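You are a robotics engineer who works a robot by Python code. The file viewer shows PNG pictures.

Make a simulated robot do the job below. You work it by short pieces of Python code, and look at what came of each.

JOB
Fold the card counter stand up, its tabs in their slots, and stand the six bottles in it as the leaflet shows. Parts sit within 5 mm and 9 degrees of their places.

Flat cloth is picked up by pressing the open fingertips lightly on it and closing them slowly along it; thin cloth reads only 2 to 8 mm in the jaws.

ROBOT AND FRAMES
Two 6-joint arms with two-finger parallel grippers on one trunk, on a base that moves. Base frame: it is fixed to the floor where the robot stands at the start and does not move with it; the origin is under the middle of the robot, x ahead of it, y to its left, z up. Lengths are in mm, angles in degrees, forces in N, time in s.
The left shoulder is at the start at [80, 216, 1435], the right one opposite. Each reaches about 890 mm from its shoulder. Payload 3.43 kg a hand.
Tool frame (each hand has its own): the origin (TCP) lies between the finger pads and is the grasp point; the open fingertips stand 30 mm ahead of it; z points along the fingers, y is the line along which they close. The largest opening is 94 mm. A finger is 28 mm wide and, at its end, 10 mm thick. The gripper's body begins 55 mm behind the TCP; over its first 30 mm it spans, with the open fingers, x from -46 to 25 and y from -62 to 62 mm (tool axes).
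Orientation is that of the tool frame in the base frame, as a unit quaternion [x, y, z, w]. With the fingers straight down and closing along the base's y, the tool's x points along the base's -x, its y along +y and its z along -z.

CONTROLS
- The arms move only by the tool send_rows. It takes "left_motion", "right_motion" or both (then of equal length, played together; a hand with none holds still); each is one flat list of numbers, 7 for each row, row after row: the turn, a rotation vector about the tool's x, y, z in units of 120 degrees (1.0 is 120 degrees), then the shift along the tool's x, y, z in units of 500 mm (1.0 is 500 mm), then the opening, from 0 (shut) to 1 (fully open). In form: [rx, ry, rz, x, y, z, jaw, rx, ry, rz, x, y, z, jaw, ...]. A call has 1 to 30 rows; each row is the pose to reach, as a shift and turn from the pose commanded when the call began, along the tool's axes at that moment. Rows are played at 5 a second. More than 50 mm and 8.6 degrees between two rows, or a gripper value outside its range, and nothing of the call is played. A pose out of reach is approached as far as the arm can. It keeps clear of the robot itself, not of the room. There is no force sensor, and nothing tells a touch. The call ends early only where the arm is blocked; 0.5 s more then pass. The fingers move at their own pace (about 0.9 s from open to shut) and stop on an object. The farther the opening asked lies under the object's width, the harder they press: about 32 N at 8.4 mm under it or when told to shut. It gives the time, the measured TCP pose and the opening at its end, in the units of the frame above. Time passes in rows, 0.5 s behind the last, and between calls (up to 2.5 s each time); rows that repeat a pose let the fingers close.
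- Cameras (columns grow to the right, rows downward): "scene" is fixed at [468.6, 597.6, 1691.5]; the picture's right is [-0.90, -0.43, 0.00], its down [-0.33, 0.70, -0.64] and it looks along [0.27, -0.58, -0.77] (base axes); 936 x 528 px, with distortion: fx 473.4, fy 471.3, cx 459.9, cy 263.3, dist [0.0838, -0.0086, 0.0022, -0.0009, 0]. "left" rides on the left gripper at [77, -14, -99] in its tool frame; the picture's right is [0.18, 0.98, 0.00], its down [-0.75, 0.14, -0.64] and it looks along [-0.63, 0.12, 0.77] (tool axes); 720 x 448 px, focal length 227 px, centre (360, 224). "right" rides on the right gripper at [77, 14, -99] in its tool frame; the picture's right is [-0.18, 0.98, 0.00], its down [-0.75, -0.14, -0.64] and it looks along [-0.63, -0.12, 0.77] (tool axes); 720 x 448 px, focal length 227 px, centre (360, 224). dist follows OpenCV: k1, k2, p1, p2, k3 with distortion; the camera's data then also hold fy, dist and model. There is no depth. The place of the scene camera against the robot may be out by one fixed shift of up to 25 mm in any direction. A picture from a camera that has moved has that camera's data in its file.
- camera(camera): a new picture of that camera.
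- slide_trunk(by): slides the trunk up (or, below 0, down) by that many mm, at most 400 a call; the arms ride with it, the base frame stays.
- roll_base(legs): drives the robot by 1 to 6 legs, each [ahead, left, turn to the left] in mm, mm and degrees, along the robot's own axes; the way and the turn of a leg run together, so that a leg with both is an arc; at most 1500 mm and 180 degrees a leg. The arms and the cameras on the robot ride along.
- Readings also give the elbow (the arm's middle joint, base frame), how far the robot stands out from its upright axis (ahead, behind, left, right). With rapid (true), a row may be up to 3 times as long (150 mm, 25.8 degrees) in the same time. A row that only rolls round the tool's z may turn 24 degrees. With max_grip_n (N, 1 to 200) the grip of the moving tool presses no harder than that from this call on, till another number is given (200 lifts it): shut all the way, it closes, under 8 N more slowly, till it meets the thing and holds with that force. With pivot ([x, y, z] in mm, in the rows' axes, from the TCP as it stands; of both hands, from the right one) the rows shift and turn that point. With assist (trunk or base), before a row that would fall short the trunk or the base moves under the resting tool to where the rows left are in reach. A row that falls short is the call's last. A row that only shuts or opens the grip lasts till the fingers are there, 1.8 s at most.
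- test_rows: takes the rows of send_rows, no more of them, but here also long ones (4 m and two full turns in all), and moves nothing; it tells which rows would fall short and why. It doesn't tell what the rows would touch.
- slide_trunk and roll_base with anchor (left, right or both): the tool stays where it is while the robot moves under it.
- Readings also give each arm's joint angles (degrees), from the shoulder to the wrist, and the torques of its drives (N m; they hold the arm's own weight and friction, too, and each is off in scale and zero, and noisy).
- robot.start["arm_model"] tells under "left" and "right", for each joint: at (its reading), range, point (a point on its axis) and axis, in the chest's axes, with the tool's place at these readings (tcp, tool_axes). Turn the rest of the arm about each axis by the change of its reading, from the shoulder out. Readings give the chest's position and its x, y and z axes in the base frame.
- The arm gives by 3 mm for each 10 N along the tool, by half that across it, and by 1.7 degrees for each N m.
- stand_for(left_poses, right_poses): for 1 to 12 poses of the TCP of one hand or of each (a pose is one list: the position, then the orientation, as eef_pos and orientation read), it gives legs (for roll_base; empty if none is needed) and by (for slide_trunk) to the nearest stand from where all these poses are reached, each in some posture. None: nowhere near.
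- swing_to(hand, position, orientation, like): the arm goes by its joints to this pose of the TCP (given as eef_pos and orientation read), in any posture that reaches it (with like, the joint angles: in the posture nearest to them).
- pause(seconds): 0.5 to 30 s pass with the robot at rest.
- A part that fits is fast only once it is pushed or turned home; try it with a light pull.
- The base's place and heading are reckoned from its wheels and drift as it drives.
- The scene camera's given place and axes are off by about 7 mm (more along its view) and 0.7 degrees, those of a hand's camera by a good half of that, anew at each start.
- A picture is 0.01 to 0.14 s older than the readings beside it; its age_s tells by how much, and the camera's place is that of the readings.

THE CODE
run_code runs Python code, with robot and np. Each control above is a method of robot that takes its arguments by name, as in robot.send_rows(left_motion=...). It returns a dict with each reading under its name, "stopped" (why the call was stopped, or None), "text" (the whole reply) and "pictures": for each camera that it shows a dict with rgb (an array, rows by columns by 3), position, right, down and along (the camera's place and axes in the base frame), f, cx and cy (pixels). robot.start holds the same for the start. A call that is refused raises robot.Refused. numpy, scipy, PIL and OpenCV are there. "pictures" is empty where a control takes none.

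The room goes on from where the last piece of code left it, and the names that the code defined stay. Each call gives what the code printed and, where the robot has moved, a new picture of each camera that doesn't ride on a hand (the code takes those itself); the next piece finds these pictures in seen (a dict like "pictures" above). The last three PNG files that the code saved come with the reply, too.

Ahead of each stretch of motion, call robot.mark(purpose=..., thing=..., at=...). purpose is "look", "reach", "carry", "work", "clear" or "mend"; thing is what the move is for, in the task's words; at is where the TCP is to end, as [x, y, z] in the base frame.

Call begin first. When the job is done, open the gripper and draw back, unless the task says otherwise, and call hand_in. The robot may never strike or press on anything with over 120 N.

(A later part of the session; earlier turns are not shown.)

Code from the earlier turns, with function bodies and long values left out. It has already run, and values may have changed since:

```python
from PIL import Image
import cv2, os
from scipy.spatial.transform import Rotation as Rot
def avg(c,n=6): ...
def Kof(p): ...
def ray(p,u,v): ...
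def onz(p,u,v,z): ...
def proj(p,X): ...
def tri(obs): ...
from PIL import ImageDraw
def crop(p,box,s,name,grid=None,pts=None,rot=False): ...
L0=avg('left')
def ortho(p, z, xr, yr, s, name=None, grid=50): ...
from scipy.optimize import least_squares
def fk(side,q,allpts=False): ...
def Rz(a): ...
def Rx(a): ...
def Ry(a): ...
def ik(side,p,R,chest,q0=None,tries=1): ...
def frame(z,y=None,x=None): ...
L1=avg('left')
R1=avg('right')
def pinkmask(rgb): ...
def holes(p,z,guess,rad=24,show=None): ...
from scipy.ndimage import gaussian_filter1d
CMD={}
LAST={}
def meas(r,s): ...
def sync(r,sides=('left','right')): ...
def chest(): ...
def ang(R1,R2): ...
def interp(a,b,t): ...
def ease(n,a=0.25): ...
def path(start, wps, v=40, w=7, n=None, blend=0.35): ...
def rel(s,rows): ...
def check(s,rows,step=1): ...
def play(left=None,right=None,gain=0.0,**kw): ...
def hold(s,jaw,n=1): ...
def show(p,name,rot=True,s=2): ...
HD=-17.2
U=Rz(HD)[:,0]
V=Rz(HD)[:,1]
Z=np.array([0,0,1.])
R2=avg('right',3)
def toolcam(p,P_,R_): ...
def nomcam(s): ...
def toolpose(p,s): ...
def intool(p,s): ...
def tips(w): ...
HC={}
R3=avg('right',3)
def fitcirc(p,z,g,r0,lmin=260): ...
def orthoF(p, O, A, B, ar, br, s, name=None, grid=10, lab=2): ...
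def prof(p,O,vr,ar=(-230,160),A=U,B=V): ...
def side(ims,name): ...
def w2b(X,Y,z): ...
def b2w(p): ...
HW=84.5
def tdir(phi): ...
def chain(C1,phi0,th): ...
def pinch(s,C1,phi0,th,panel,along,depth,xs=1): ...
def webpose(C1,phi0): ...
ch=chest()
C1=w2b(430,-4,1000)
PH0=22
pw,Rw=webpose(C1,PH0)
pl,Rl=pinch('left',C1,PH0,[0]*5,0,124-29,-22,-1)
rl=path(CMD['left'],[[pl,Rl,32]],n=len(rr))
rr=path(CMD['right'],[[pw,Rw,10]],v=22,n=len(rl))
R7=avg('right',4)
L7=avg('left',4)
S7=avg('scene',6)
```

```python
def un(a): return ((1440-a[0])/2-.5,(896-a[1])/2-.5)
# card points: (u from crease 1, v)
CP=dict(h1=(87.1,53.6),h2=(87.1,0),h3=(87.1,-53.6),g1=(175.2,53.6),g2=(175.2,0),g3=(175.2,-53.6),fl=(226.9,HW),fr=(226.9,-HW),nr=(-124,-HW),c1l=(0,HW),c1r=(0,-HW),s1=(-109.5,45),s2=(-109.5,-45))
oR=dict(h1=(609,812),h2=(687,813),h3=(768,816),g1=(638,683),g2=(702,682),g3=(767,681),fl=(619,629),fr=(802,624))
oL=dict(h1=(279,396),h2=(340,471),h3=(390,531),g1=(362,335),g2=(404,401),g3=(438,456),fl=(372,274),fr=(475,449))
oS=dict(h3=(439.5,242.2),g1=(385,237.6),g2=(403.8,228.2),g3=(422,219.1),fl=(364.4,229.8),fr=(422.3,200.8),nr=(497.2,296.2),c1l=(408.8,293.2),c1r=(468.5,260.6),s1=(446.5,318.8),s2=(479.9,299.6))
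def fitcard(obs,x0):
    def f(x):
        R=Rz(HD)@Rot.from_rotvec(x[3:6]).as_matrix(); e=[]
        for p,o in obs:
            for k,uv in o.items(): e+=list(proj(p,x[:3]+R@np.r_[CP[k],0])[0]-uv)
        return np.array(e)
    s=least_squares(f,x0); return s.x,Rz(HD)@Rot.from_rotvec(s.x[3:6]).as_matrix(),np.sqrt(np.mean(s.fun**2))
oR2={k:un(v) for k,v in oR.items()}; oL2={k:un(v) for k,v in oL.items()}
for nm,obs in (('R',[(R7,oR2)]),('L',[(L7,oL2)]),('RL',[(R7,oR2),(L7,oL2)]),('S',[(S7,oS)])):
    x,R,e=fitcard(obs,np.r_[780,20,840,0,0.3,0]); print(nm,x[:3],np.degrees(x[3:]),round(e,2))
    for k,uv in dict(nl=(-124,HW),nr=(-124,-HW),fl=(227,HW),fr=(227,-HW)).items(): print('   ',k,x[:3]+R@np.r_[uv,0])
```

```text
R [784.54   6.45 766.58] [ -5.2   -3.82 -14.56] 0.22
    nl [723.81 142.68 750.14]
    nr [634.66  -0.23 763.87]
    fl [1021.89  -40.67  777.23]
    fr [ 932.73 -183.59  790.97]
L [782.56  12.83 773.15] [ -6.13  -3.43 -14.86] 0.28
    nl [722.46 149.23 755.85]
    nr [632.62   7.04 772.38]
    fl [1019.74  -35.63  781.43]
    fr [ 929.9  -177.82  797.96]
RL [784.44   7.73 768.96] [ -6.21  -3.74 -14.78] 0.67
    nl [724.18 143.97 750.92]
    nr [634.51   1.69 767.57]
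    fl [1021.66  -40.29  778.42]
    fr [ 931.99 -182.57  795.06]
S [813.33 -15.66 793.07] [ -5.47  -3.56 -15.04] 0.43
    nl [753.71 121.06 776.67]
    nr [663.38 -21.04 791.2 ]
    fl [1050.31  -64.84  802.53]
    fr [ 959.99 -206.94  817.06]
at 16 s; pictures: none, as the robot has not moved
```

```python
x,Rc,e=fitcard([(R7,oR2)],np.r_[780,20,840,0,0.3,0]); Cc=x[:3]+[-1,0,2]
def webpose2(Cc,Rc,depth): return Cc+Rc@np.array([87.1,-26.8,30-depth]),frame(-Rc[:,2],y=Rc[:,1])
pw,Rw=webpose2(Cc,Rc,-22)
sync(LAST,['left']); CMD['right'][0]=CMD['right'][0]+[-1.3,1,1]
rr=path(CMD['right'],[[pw+Z*60,Rw,45],[pw,Rw,45,25]],v=42)
check('right',rr)
robot.mark(purpose='mend',thing='card counter stand',at=list(webpose2(Cc,Rc,10)[0]))
r=play(right=rr,gain=.5)
R8=avg('right',3);L8=avg('left',3)
show(R8,'a.png'); orthoF(R8,Cc,Rc[:,0],Rc[:,1],(-20,200),(-100,100),5,'b.png')
```

```text
right n 9 err 0.0 jump 11 min [ -29.   13.    0.   56.  -11. -107.   25.] max [-26.  25.   0. 112.  -6. -80.  42.] end [-26.  25.   0.  56.  -7. -80.  42.]
right t 18.1 [841.6 -57.5 829.5] dp [-0.58 -1.49  0.35] dr [ 0.05 -0.13 -0.07] jaw 44.5 q [-26.4, 24.6, 0.0, 56.3, -6.5, -80.6, 42.2] tau [-0.38, 16.24, -1.08, 7.13, -0.07, 0.03, 0.05]
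at 18 s; pictures: scene, a.png, b.png
```

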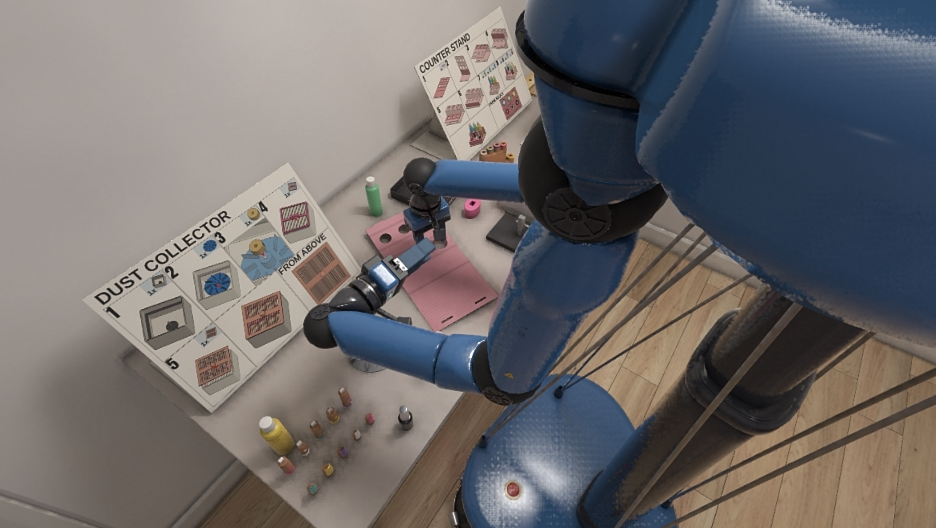

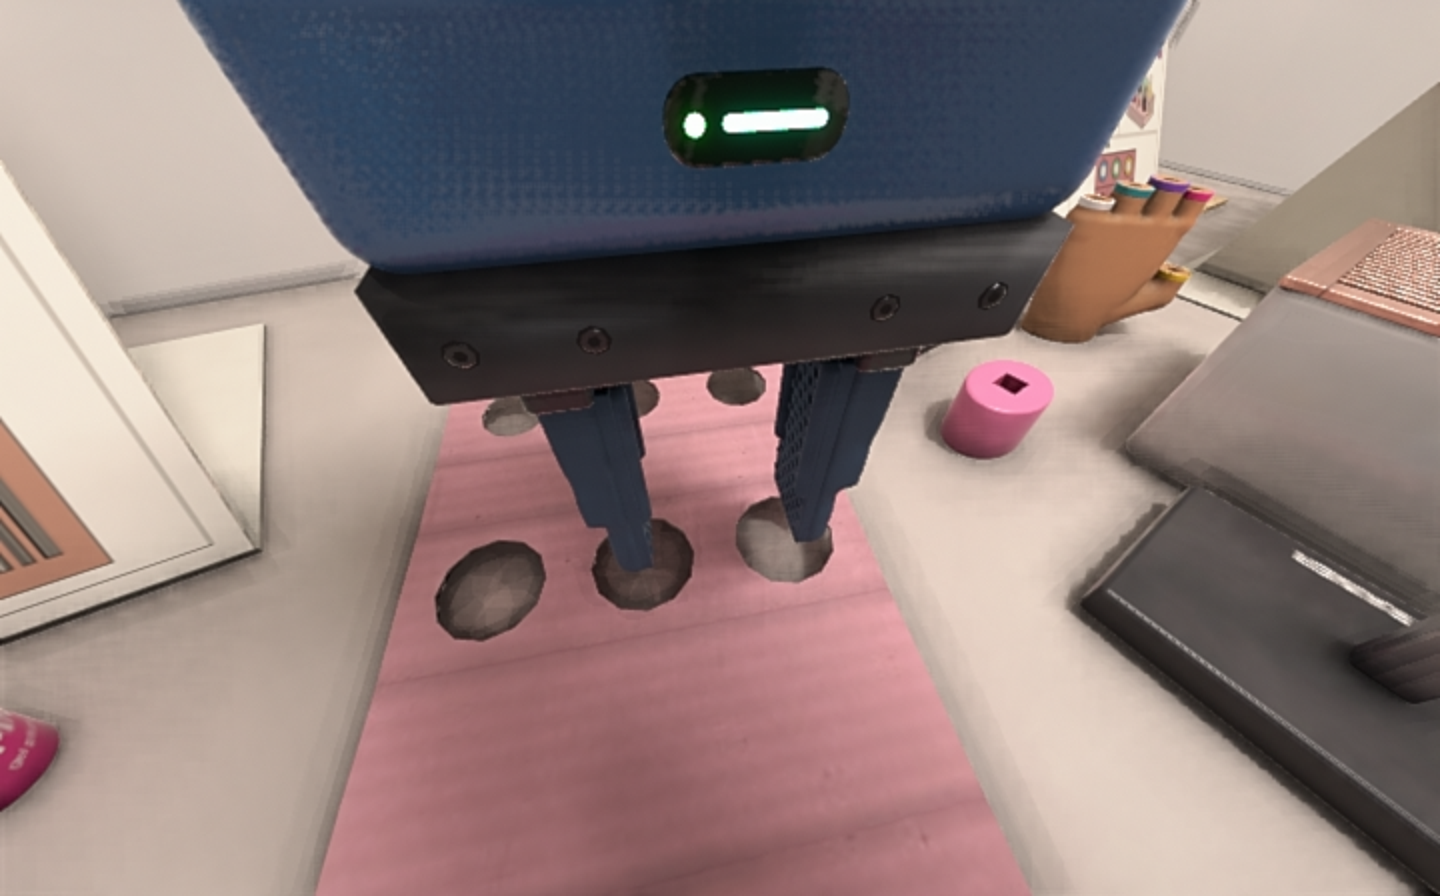

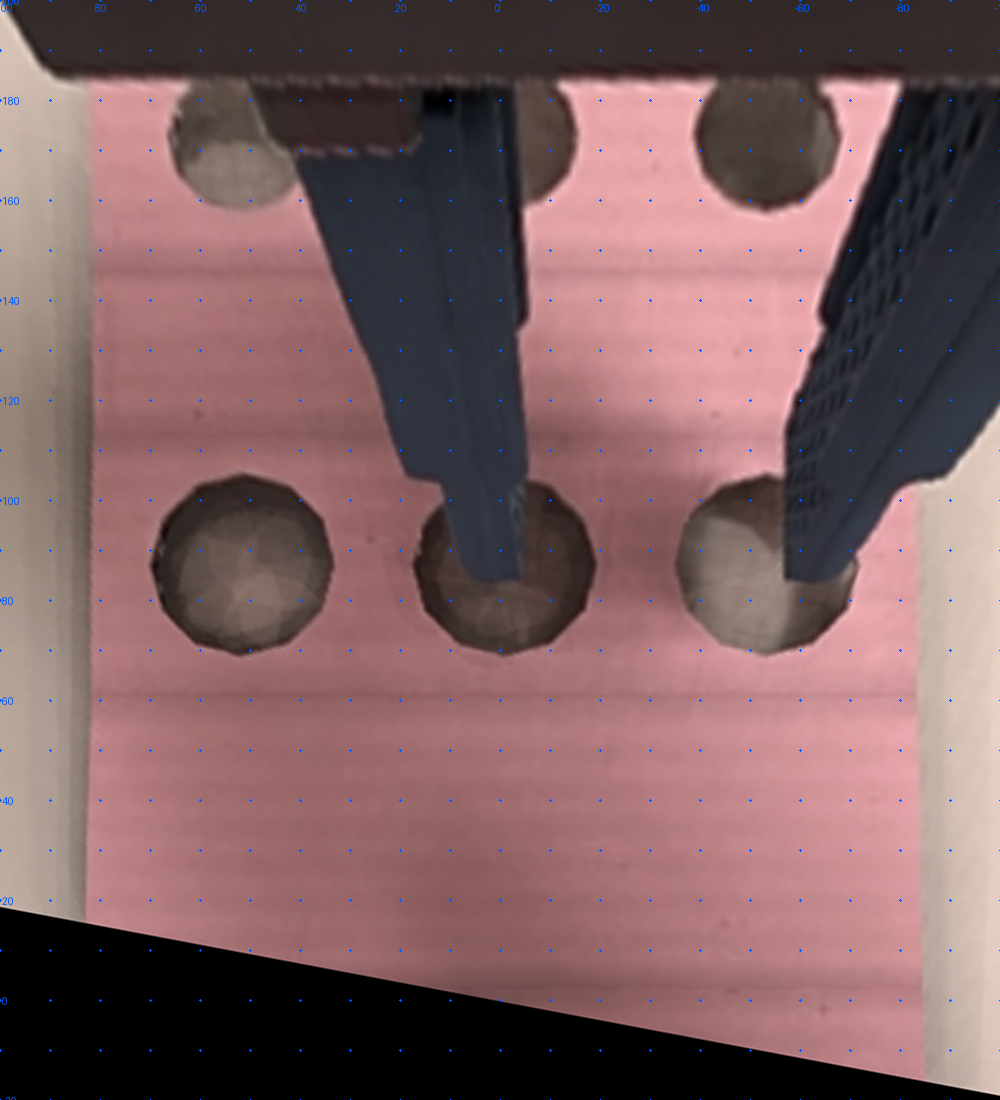

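```python
p0,Rw,_=CMD['right']
p1=p0+Rc[:,0]*1.5-Rc[:,1]*0.5-Rc[:,2]*34
rr=path(CMD['right'],[[p1,Rw,45]],v=10)
r=play(right=rr)
R9=avg('right',2)
r=play(right=hold('right',0,3),max_grip_n=25)
R10=avg('right',3);L10=avg('left',3)
crop(R9,(260,120,470,260),5,'a.png',10,rot=True);crop(R10,(260,120,470,260),5,'b.png',10,rot=True);show(L10,'c.png')
```

```text
right t 19.4 [845.2 -63.1 796.5] dp [ 1.52 -1.41  0.8 ] dr [-0.09 -0.03 -0.04] jaw 44.5 q [-25.7, 28.0, 0.0, 44.1, -6.8, -71.8, 42.6] tau [-0.39, 17.1, -0.89, 6.95, -0.1, 0.06, -0.01]
right t 20.8 [844.3 -60.9 795.9] dp [0.62 0.79 0.2 ] dr [-0.05  0.08 -0.05] jaw 27.9 q [-25.8, 28.1, 0.0, 43.8, -6.8, -71.7, 42.7] tau [-0.72, 17.34, -1.18, 6.85, -0.11, 0.08, 0.07]
at 21 s; pictures: scene, a.png, b.png, c.png
```

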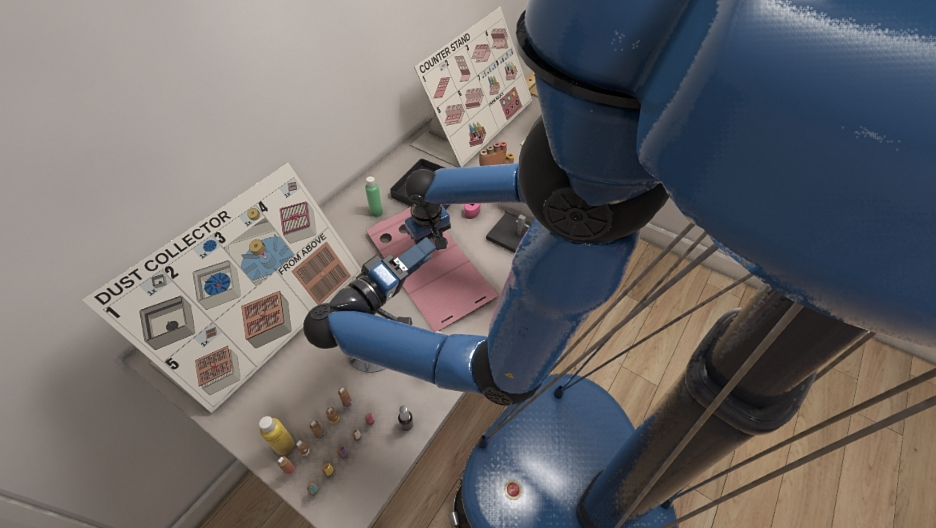

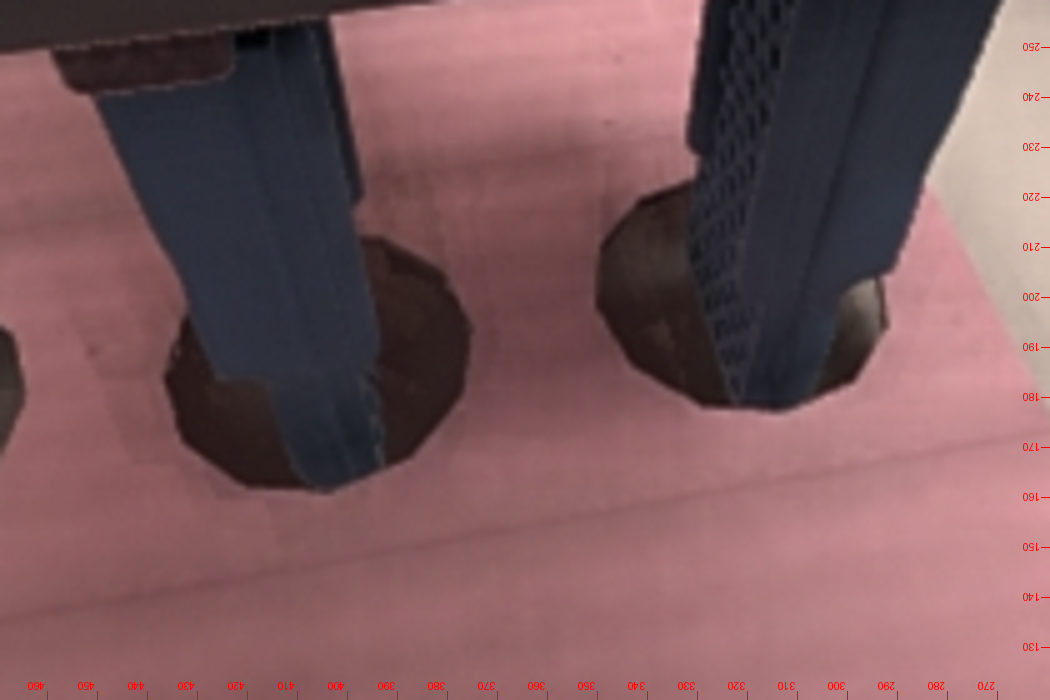

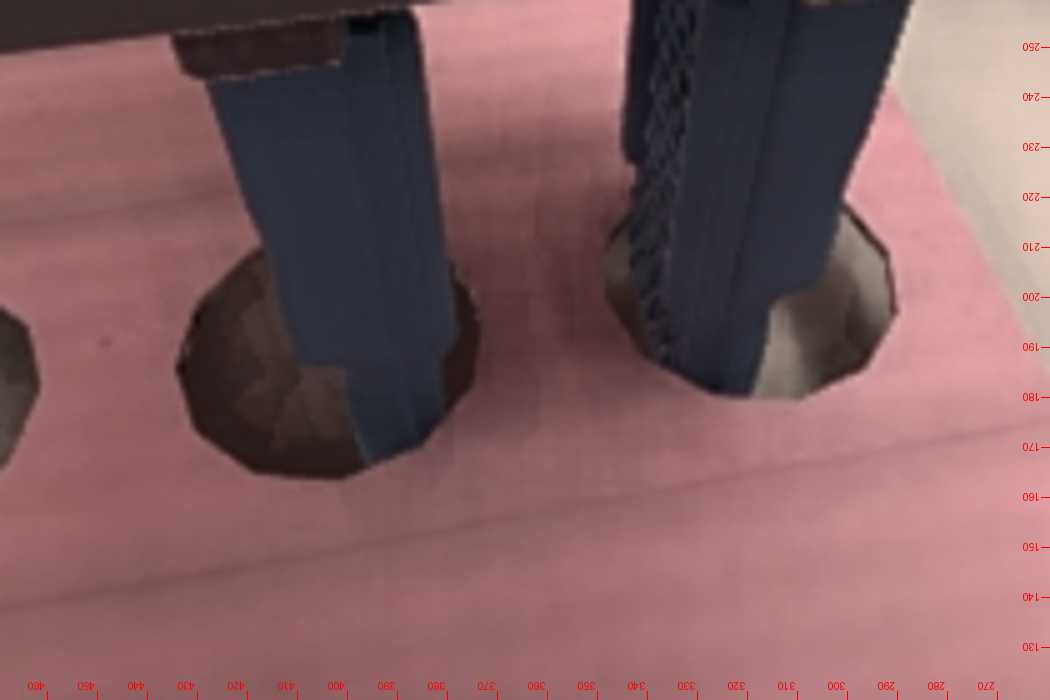

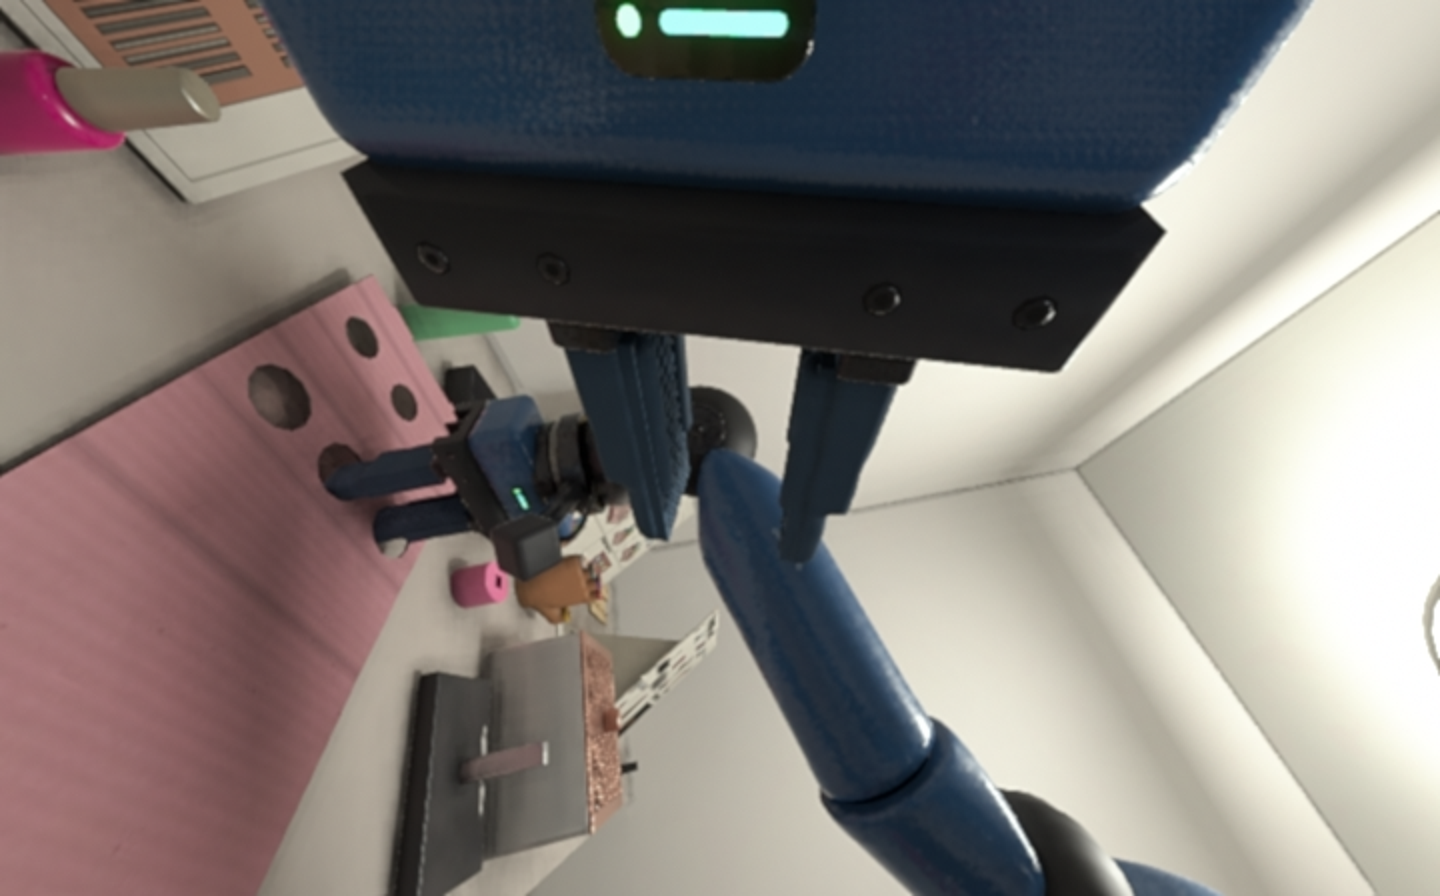

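```python
def webpose(C1,phi0,depth=10):
    t=tdir(phi0); n=tdir(phi0+90)
    return C1+87.1*t-26.8*V+(30-depth)*n,frame(-n,y=V)
p0,R0_,_=CMD['right']
pw,Rw=webpose(C1,PH0)
pm,Rm=webpose(w2b(436,-8,890),8)
rr=path(CMD['right'],[[p0+Z*35,R0_,0,18],[pm,Rm,0,26],[pw,Rw,0,26]],w=5)
check('right',rr)
robot.mark(purpose='carry',thing='card counter stand',at=list(pw))
r=play(right=rr)
R11=avg('right',3);L11=avg('left',3)
show(R11,'a.png');show(L11,'b.png')
```

```text
right n 13 err 0.0 jump 9 min [ -28.   12.    0.   46.  -11. -105.   24.] max [-24.  27.   0. 113.  -4. -73.  42.] end [ -28.   12.    0.  113.  -11. -105.   24.]
right t 23.8 [ 813.7  -60.2 1050.8] dp [ 1.75  0.44 -0.37] dr [-0.17 -0.03 -0.06] jaw 27.9 q [-28.3, 12.6, 0.0, 112.6, -10.9, -105.4, 23.8] tau [-0.17, 13.92, -0.96, 6.92, -0.1, 0.6, 0.17]
at 24 s; pictures: scene, a.png, b.png
```

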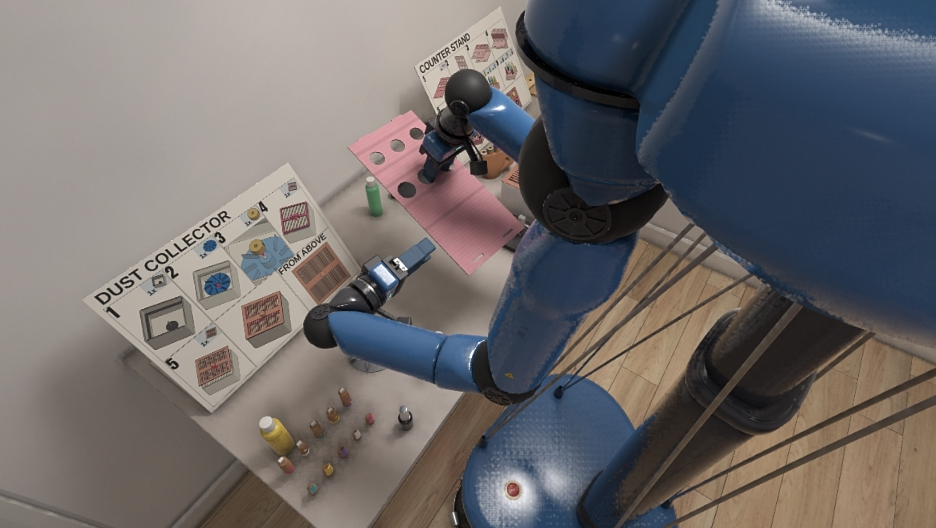

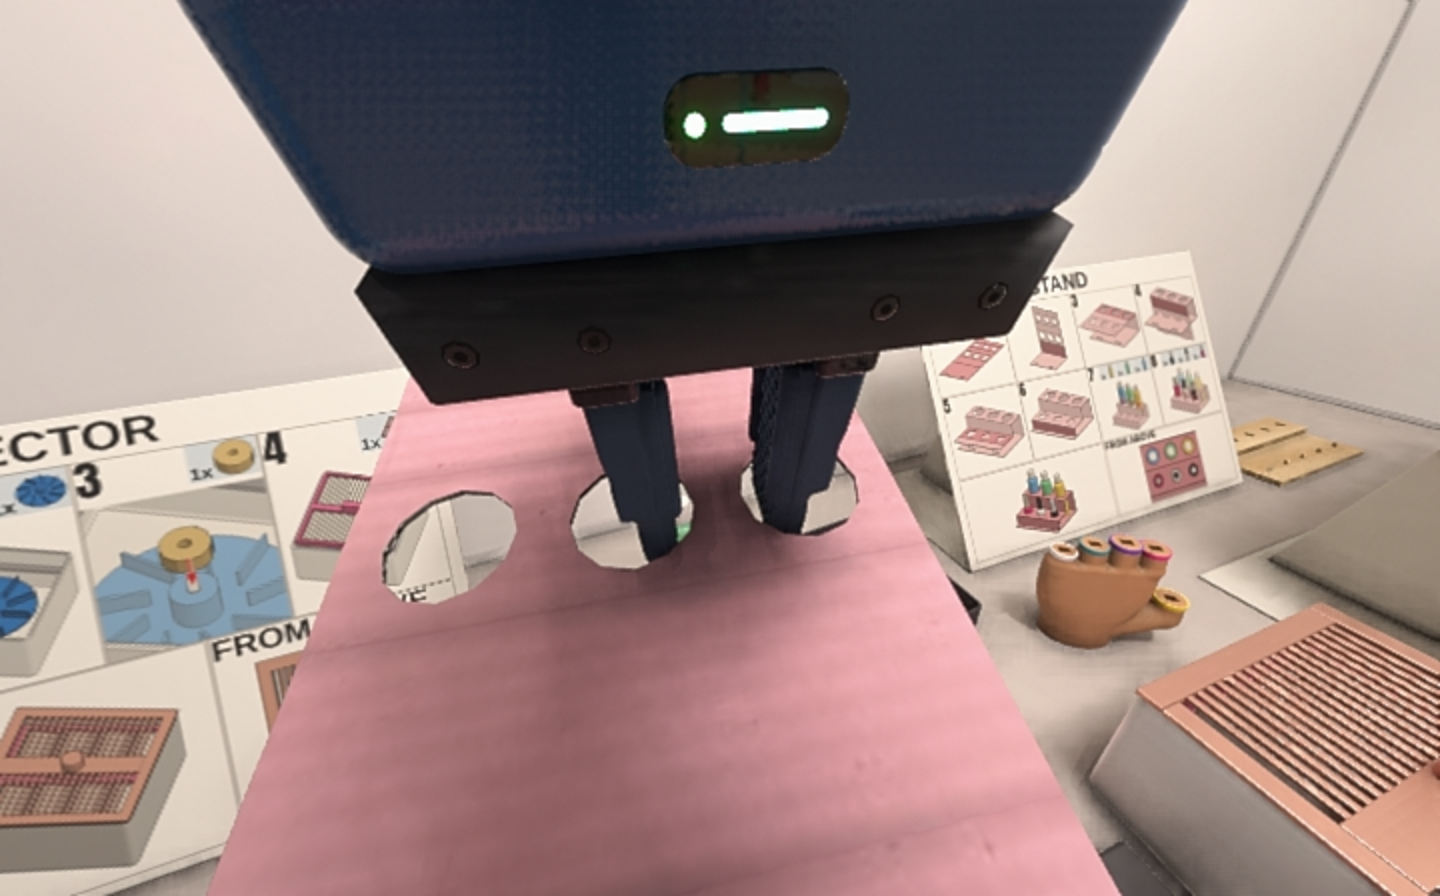

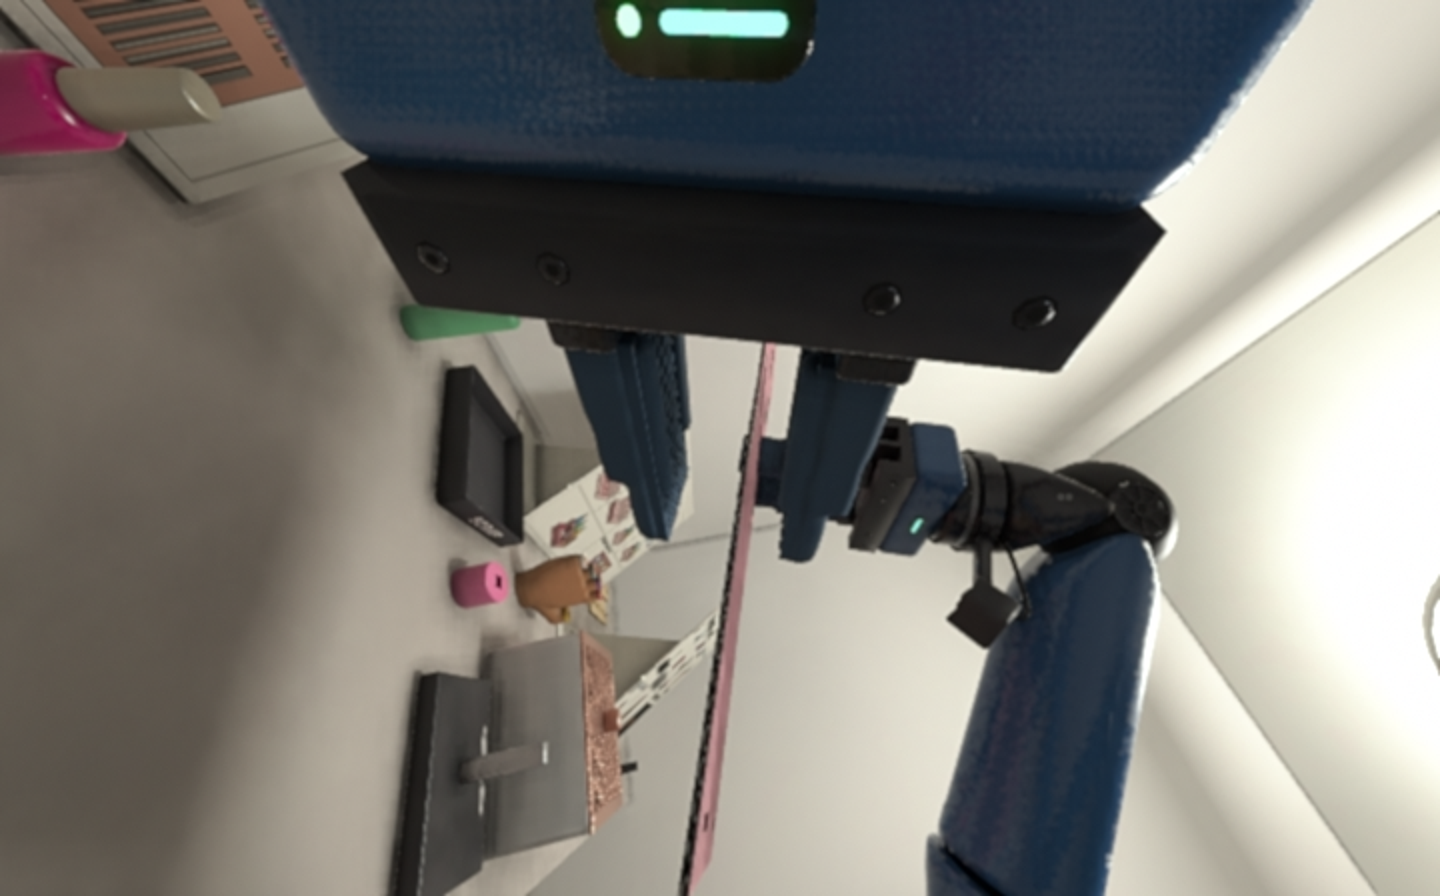

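```python
crop(L0,(240,145,450,235),7,'a.png',5,pts=proj(intool(L0,'left'),tips(94)))
crop(L11,(300,145,420,235),10,'b.png',5,pts=proj(intool(L11,'left'),tips(31.8)))
def cardlines(C1,phi0,th,Vv=None):
    pts,phi=chain(C1,phi0,th); Vv=V if Vv is None else Vv; L=[]
    for sg in(1,-1):
        for a,b in zip(pts,pts[1:]): L.append((a+sg*HW*Vv,b+sg*HW*Vv))
    for a in pts: L.append((a+HW*Vv,a-HW*Vv))
    return L
def overlay(p,lines,box,s,name,rot=False,col=(0,255,0)):
    x0,y0,x1,y1=box
    im=Image.fromarray(p['rgb']).crop(box).resize(((x1-x0)*s,(y1-y0)*s),Image.BICUBIC); d=ImageDraw.Draw(im)
    for a,b in lines:
        X=np.linspace(a,b,12); X=X[(X-p['position'])@np.array(p['along'])>10]
        if len(X)<2: continue
        uv=(proj(p,X)-[x0-.5,y0-.5])*s; d.line([tuple(q) for q in uv],fill=col)
    if rot: im=im.rotate(180)
    if name: im.save(name)
    return im
overlay(L11,cardlines(C1,PH0,[0]*5),(280,0,440,300),4,'c.png')
```

```text
at 24 s; pictures: a.png, b.png, c.png
```

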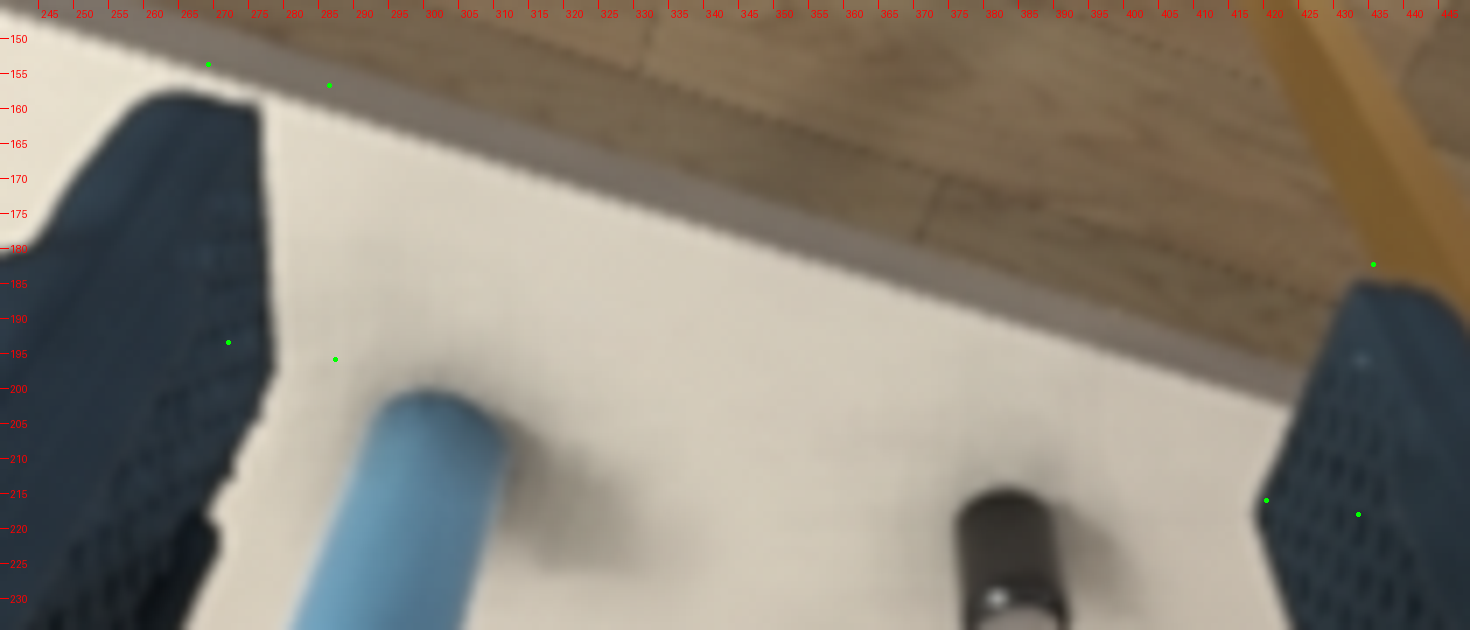

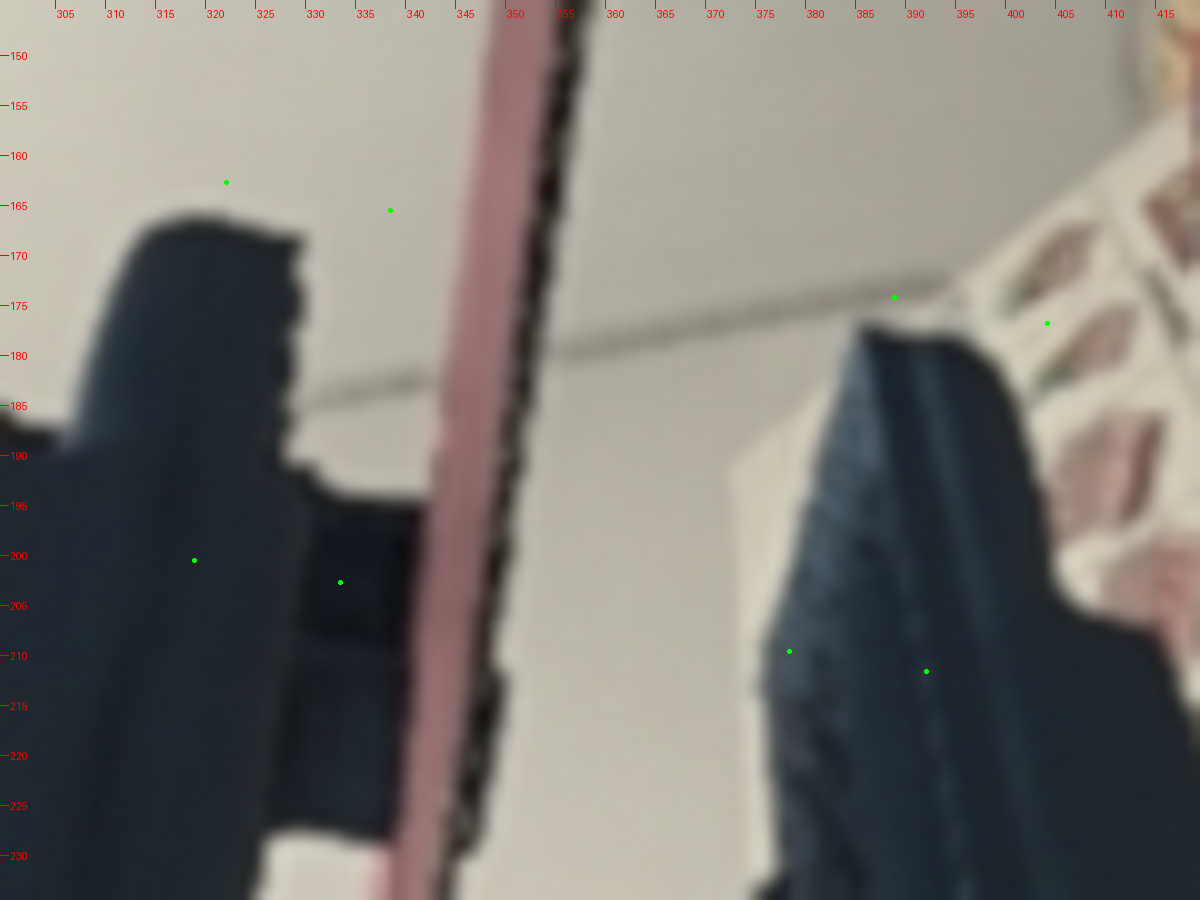

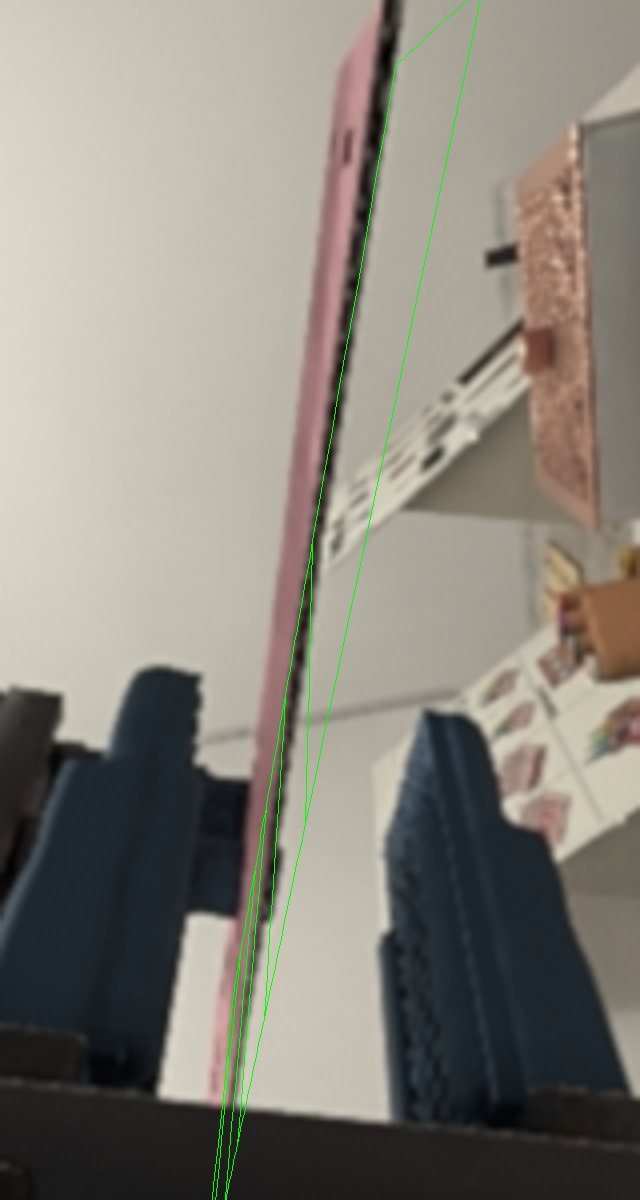

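```python
views=[('right',R1),('right',R2),('right',R3),('right',R7),('right',R8),('right',R11),('left',L1),('left',L7)]
sift=cv2.SIFT_create(contrastThreshold=0.02)
def feats(s,p):
    g=cv2.cvtColor(cv2.resize(p['rgb'],None,fx=2,fy=2,interpolation=cv2.INTER_CUBIC),cv2.COLOR_RGB2GRAY)
    k,d=sift.detectAndCompute(g,None); uv=(np.array([x.pt for x in k])-.75)/2
    return uv,d
FT=[feats(s,p) for s,p in views]
M=[]
for i in range(len(views)):
    for j in range(i+1,len(views)):
        if np.linalg.norm(views[i][1]['position']-views[j][1]['position'])<25: continue
        ms=cv2.BFMatcher().knnMatch(FT[i][1],FT[j][1],k=2); c=0
        for a,b in ms:
            if a.distance>0.7*b.distance: continue
            u1=FT[i][0][a.queryIdx];u2=FT[j][0][a.trainIdx]
            if views[i][0]==views[j][0] and np.linalg.norm(u1-u2)<2: continue
            X,e=tri([(views[i][1],*u1),(views[j][1],*u2)])
            if np.abs(e).max()>5 or min(np.linalg.norm(X-views[k][1]['position']) for k in(i,j))<180 or X[2]<700 or X[0]>1400: continue
            M.append((i,j,u1,u2)); c+=1
        print(i,j,c,end=' | ')
TP=[toolpose(p,s) for s,p in views]
bodyR=[(460,354),(593,341),(885,307),(993,294),(433,403),(1010,335),(356,291),(1072,226)]
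bodyL=[(432,257),(553,268),(881,298),(1034,312),None,(1060,370),(343,174),(1164,231)]
tipobs=[('right',93.6,1,1,433.0,157.0),('right',93.6,1,-1,432.4,195.5),('right',93.6,-1,1,285.6,182.4),('right',93.6,-1,-1,299.4,215.0),
 ('left',94,-1,1,276.6,159.5),('left',94,-1,-1,278.8,197.5),('left',94,1,1,433.0,184.7),('left',94,1,-1,418.8,218),('left',31.8,-1,1,329.8,167.6),('left',31.8,1,1,385.3,176.8),('left',31.8,1,-1,375.6,211)]
def camof(x,s):
    c,C=nomcam(s); d=x[:6] if s=='left' else x[6:12]
    return c+d[:3],Rot.from_rotvec(np.radians(d[3:])).as_matrix()@C
def pj(c,C,X): q=(X-c)@C; return q[...,:2]/q[...,2:]*226.6+[360,224]
def dr_(C,uv): v=np.concatenate([(np.array(uv)-[360,224])/226.6,np.ones(np.shape(uv)[:-1]+(1,))],-1)@C.T; return v/np.linalg.norm(v,axis=-1,keepdims=True)
Mi=np.array([m[0] for m in M]);Mj=np.array([m[1] for m in M]);Mu=np.array([m[2] for m in M]);Mv=np.array([m[3] for m in M])
nv=len(views); hv={'R1':0,'R2':1,'R3':2,'L1':6}
def res(x):
    e=list(x[:3]/2.5)+list(x[3:6]/.3)+list(x[6:9]/2.5)+list(x[9:12]/.3)
    cam={s:camof(x,s) for s in('left','right')}
    b=x[12:24].reshape(4,3); B=[b[0],b[1],b[1]*[1,-1,1],b[0]*[1,-1,1],b[2],b[2]*[1,-1,1],b[3],b[3]*[1,-1,1]]
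    for s,o in(('right',bodyR),('left',bodyL)):
        for X,a in zip(B,o):
            if a: e+=list((pj(*cam[s],X)-un(a))/.7)
    hw,tz,dw=x[24:27]; e+=[(hw-14)/.7,(tz-30)/.4,dw/.5]
    for s,w,sy,sx,u,v in tipobs: e+=list((pj(*cam[s],np.array([sx*hw,sy*(w/2+dw),tz]))-[u,v])/.6)
    dv=x[27:27+6*nv].reshape(nv,6); e+=list((dv/[.7,.7,.7,.12,.12,.12]).ravel())
    cs=[];Cs=[]
    for k,(s,p) in enumerate(views):
        R=Rot.from_rotvec(np.radians(dv[k,3:])).as_matrix()@TP[k][1]; cs.append(TP[k][0]+dv[k,:3]+R@cam[s][0]); Cs.append(R@cam[s][1])
    cs=np.array(cs);Cs=np.array(Cs)
    H=x[27+6*nv:].reshape(4,2)
    for n_,i in enumerate((0,1,2,5)):
        for nm,k in hv.items():
            if (nm,i)!=('R3',5): e+=list((pj(cs[k],Cs[k],np.r_[H[n_],760.3])-HC[nm,i])/.5)
    a=np.einsum('nij,nj->ni',Cs[Mi],dr_(np.eye(3),Mu)); b_=np.einsum('nij,nj->ni',Cs[Mj],dr_(np.eye(3),Mv)); t=cs[Mj]-cs[Mi]
    ep=np.einsum('ni,ni->n',np.cross(t,a),b_)/np.sqrt((np.cross(t,a)**2).sum(1)+(np.cross(t,b_)**2).sum(1))*226.6/.5
    return np.r_[e,np.sign(ep)*np.sqrt(np.log1p(ep**2))]
x0=np.r_[np.zeros(12),[25,38,-62,25,20,-62,25,42,-55,25,42,-70],14,30,0,np.zeros(6*nv),[852,10,836,-40,821,-91,904,-117]]
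sol=least_squares(res,x0); XC=sol.x
print();print('L',XC[:6],'R',XC[6:12]);print(XC[12:24].reshape(4,3),XC[24:27]);print(XC[27:27+6*nv].reshape(nv,6));print(XC[27+6*nv:].reshape(4,2)); print(np.sqrt(np.mean(sol.fun**2)),sol.fun[12:70].round(1))
print(np.sqrt(np.diag(np.linalg.inv(sol.jac.T@sol.jac)))[:12])
```

```text
0 1 62 | 0 2 10 | 0 3 105 | 0 4 2 | 0 5 79 | 0 6 18 | 0 7 13 | 1 2 204 | 1 3 23 | 1 4 47 | 1 5 24 | 1 6 0 | 1 7 37 | 2 3 13 | 2 4 27 | 2 5 13 | 2 6 1 | 2 7 1 | 3 4 10 | 3 6 69 | 3 7 17 | 4 5 1 | 4 6 0 | 4 7 2 | 5 6 29 | 5 7 3 | 6 7 0 | 
L [ 0.07  3.22  3.94 -0.3  -0.03  0.28] R [ 1.68 -0.5  -3.75 -0.1  -0.04 -0.2 ]
[[ 23.81  39.63 -63.78]
 [ 23.59  21.85 -63.54]
 [ 23.9   46.75 -55.74]
 [ 23.    47.44 -73.55]] [13.63 29.82  1.  ]
[[ 0.54 -0.58 -0.18 -0.01 -0.04  0.08]
 [-0.02  0.49  0.03 -0.02  0.01 -0.04]
 [ 0.7   0.36 -0.13 -0.04 -0.01  0.06]
 [ 0.24  0.01  0.3  -0.03 -0.11 -0.11]
 [-0.68  0.11  0.13 -0.01 -0.05 -0.01]
 [-0.15  0.14  0.11  0.04  0.04  0.02]
 [-0.36 -0.56  0.35 -0.07  0.14 -0.06]
 [-0.29  0.04 -0.1   0.02  0.04 -0.03]]
[[ 852.85   12.49]
 [ 837.01  -39.36]
 [ 821.04  -90.86]
 [ 905.32 -116.78]]
0.7549397028545698 [-0.1  0.2 -0.2  1.   0.1 -0.4 -0.2 -0.8 -0.3 -0.2  0.   1.1 -0.1 -0.1  0.1  0.8 -0.3  0.3  0.2 -0.2 -0.2 -0.4 -0.3  0.2 -0.1 -0.6  0.1 -0.1 -0.  -0.3 -0.5
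 -0.4  2.   0.5  0.2 -0.2 -2.   0.  -0.6  0.9 -1.2  0.2 -0.4  0.3  1.   0.6  0.  -0.4  0.1  0.9  0.6  0.2  0.2 -0.1  1.5  0.8 -0.8 -0.3]
[0.41 0.25 0.53 0.07 0.12 0.1  0.42 0.28 0.54 0.08 0.11 0.09]
at 24 s; pictures: none, as the robot has not moved
```

```python
def fix(p,s):
    if p.get('fixed'): return p
    P_,R=toolpose(p,s); c,C=camof(XC,s); q=dict(p); Cw=R@C
    q.update(position=P_+R@c,right=Cw[:,0],down=Cw[:,1],along=Cw[:,2],fixed=True,tcp=P_,tR=R); return q
def cam(s,n=3): return fix(avg(s,n),s)
def cardT(p,o,x0): return fitcard([(p,o)],x0)
R11f=fix(R11,'right');L11f=fix(L11,'left')
t=tdir(PH0);n=tdir(PH0+90)
side([orthoF(R11f,C1+n*.75,t,V,(-20,160),(-100,100),4),overlay(L11f,cardlines(C1,PH0,[0]*5),(280,0,440,300),4,None)],'a.png')
# near edge of the card in the left camera: offset from the model plane
for uv in ((378.3,3),(368,70),(355.8,150),(349.5,195),(345.5,228),(340,272)):
    rr_=ray(L11f,*uv);o=L11f['position'];k=((C1+HW*V)-o)@V/(rr_@V);X=o+k*rr_-C1;print(X@t,X@n)
```

```text
-119.31006685115604 5.837715576729581
-92.77995398240397 5.378942436532078
-47.49475253715597 4.530463740509943
-11.37374981106797 3.4236402000179975
22.850966459627905 1.8405028333240387
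84.49611239488722 -0.8381390486883686
at 24 s; pictures: a.png
```

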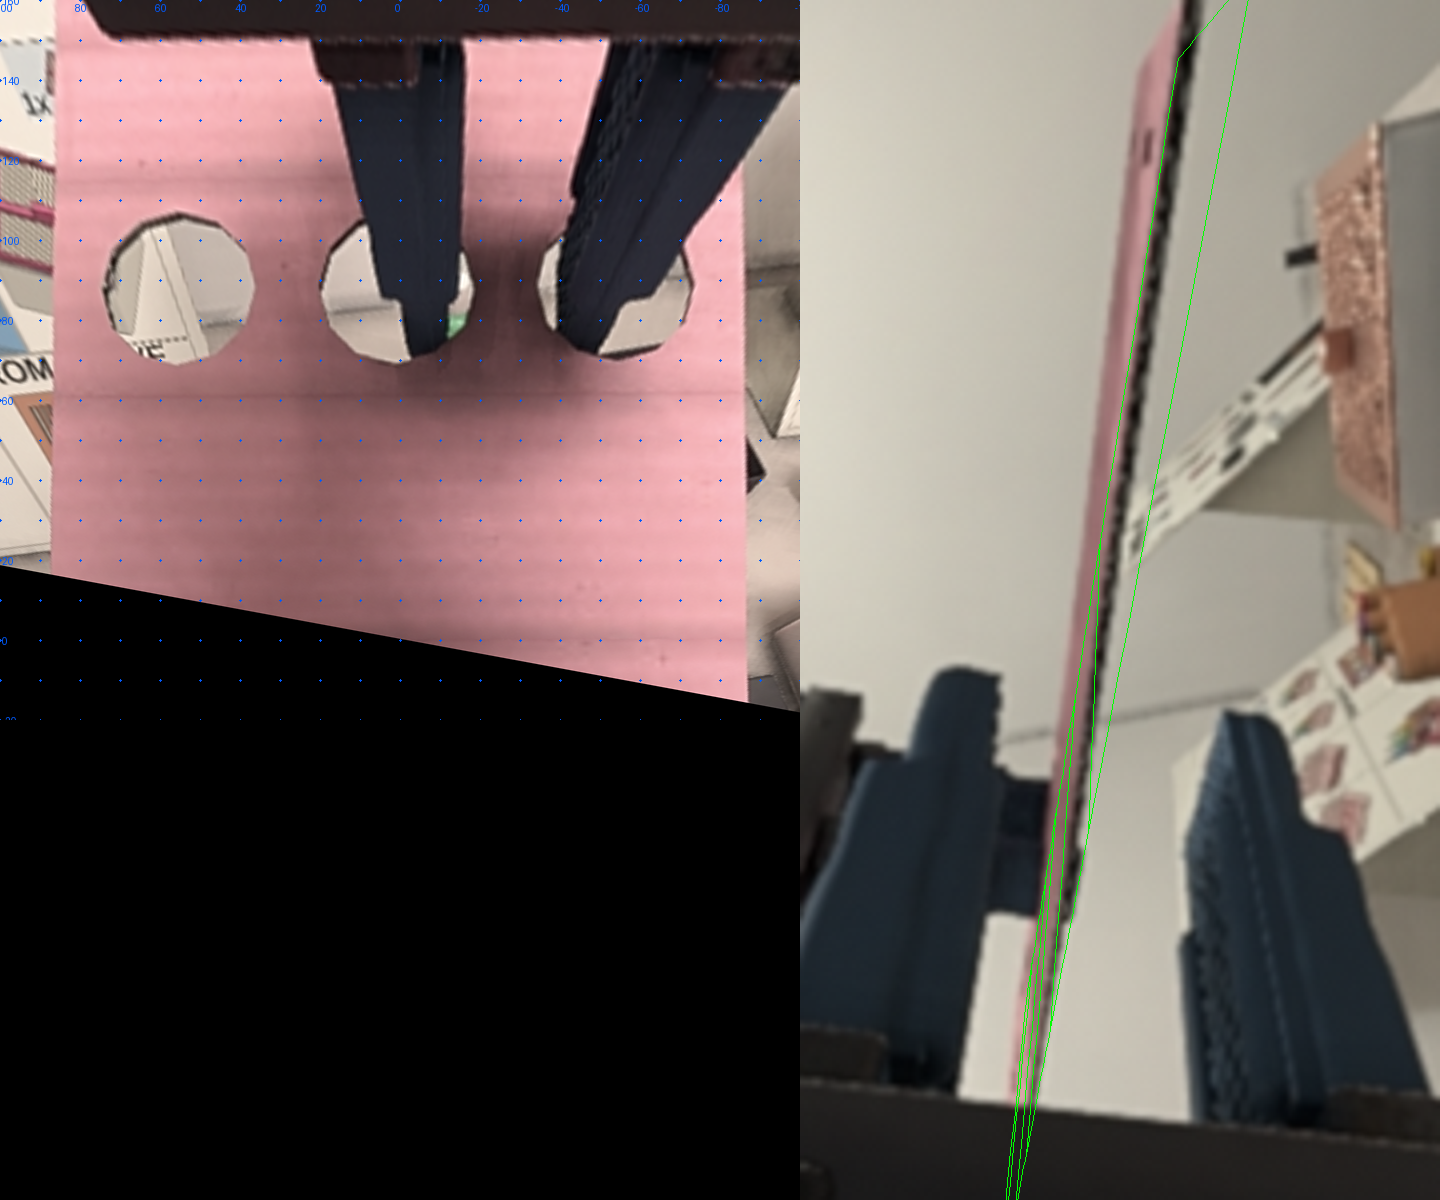

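```python
for uv in ((364,17.5),(359,60),(353,110),(347.8,150),(342.3,192),(338,232),(332.5,272)):
    rr_=ray(L11f,*uv);o=L11f['position'];k=((C1-HW*V)-o)@V/(rr_@V);X=o+k*rr_-C1;print(X@t,X@n)
print((L11f['position']-C1)@np.stack([t,V,n],1),(L11f['tcp']-C1)@np.stack([t,V,n],1),(R11f['tcp']-C1)@np.stack([t,V,n],1))
Ht=XC[27+6*nv:].reshape(4,2); O=np.r_[Ht[1],760.3]
def prof(p,O,vr,ar,A=U,B=V):
    im=np.array(orthoF(p,O,A,B,ar,vr,4,grid=0)).astype(float); return ar[1]-np.arange(im.shape[0])/4,im.mean(1)
from scipy.signal import find_peaks
for nm,p,s in (('R1',R1,'right'),('R2',R2,'right'),('R3',R3,'right'),('L1',L1,'left'),('L0',L0,'left')):
    pf=fix(p,s)
    a,v=prof(pf,O,(-80,-74) if nm!='R2' else (74,82),(-230,160)); l=v.sum(1); hp=gaussian_filter1d(l,24)-gaussian_filter1d(l,4)
    pk,_=find_peaks(hp,height=6); print(nm,a[pk])
    a,v=prof(pf,O,(-16,-6),(-100,100),A=V,B=U); m=(v[:,0]-v[:,1])/(v[:,0]+v[:,1]+1); d=np.abs(np.gradient(gaussian_filter1d(m,2))); pk,_=find_peaks(d,height=.003); print('  lat',a[pk])
side([orthoF(fix(L0,'left'),O+U*14-V*9,U,V,(-230,-60),(-100,100),4),orthoF(fix(R7,'right'),Cc,Rc[:,0],Rc[:,1],(50,250),(-100,100),4)],'a.png')
```

```text
-119.72598480425815 9.710731747737317
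-83.58559241659023 8.577689542399039
-30.742169721590233 7.07084678851346
22.761741490324827 6.114007343741229
94.31206563185962 4.899161031024098
183.64603181442905 1.630997415554397
305.9435004753426 -0.18612508293042124
[-107.41  232.88   13.08] [-30.02 138.07   2.13] [ 87.09 -26.21  21.15]
R1 [ 141.75  115.75   78.     60.5    26.5     1.25   -6.5   -27.5   -48.    -87.75 -106.5  -178.75]
  lat [ 87.    70.75  39.5   16.5   15.25 -13.75 -14.75 -38.75 -67.25 -68.75 -85.25]
R2 [119.75  97.    81.75  62.    27.5    9.25  -5.75 -27.   -82.25]
  lat [ 85.5   70.    66.25  40.    37.5   15.5   13.75  12.   -12.25 -14.   -16.   -39.5  -41.75 -67.5  -70.75 -86.25]
R3 [  68.25   46.      3.    -27.5   -87.75 -105.75]
  lat [ 85.75  70.25  67.5   40.5   37.25  14.25  13.5   11.75   5.25  -6.   -12.5  -14.25 -16.5  -17.5  -39.   -42.75 -52.25 -65.75 -71.   -86.5 ]
L1 [141.  116.5  62.   28.  -36.5]
  lat [ 87.25  70.    40.    14.5  -12.75 -38.5  -40.25 -66.75 -84.  ]
L0 [ 127.    100.25   72.     37.25   12.5   -17.25  -78.   -202.75]
  lat [ 84.    70.    68.25  63.75  50.75  46.75  43.    -6.   -90.  ]
at 24 s; pictures: a.png
```

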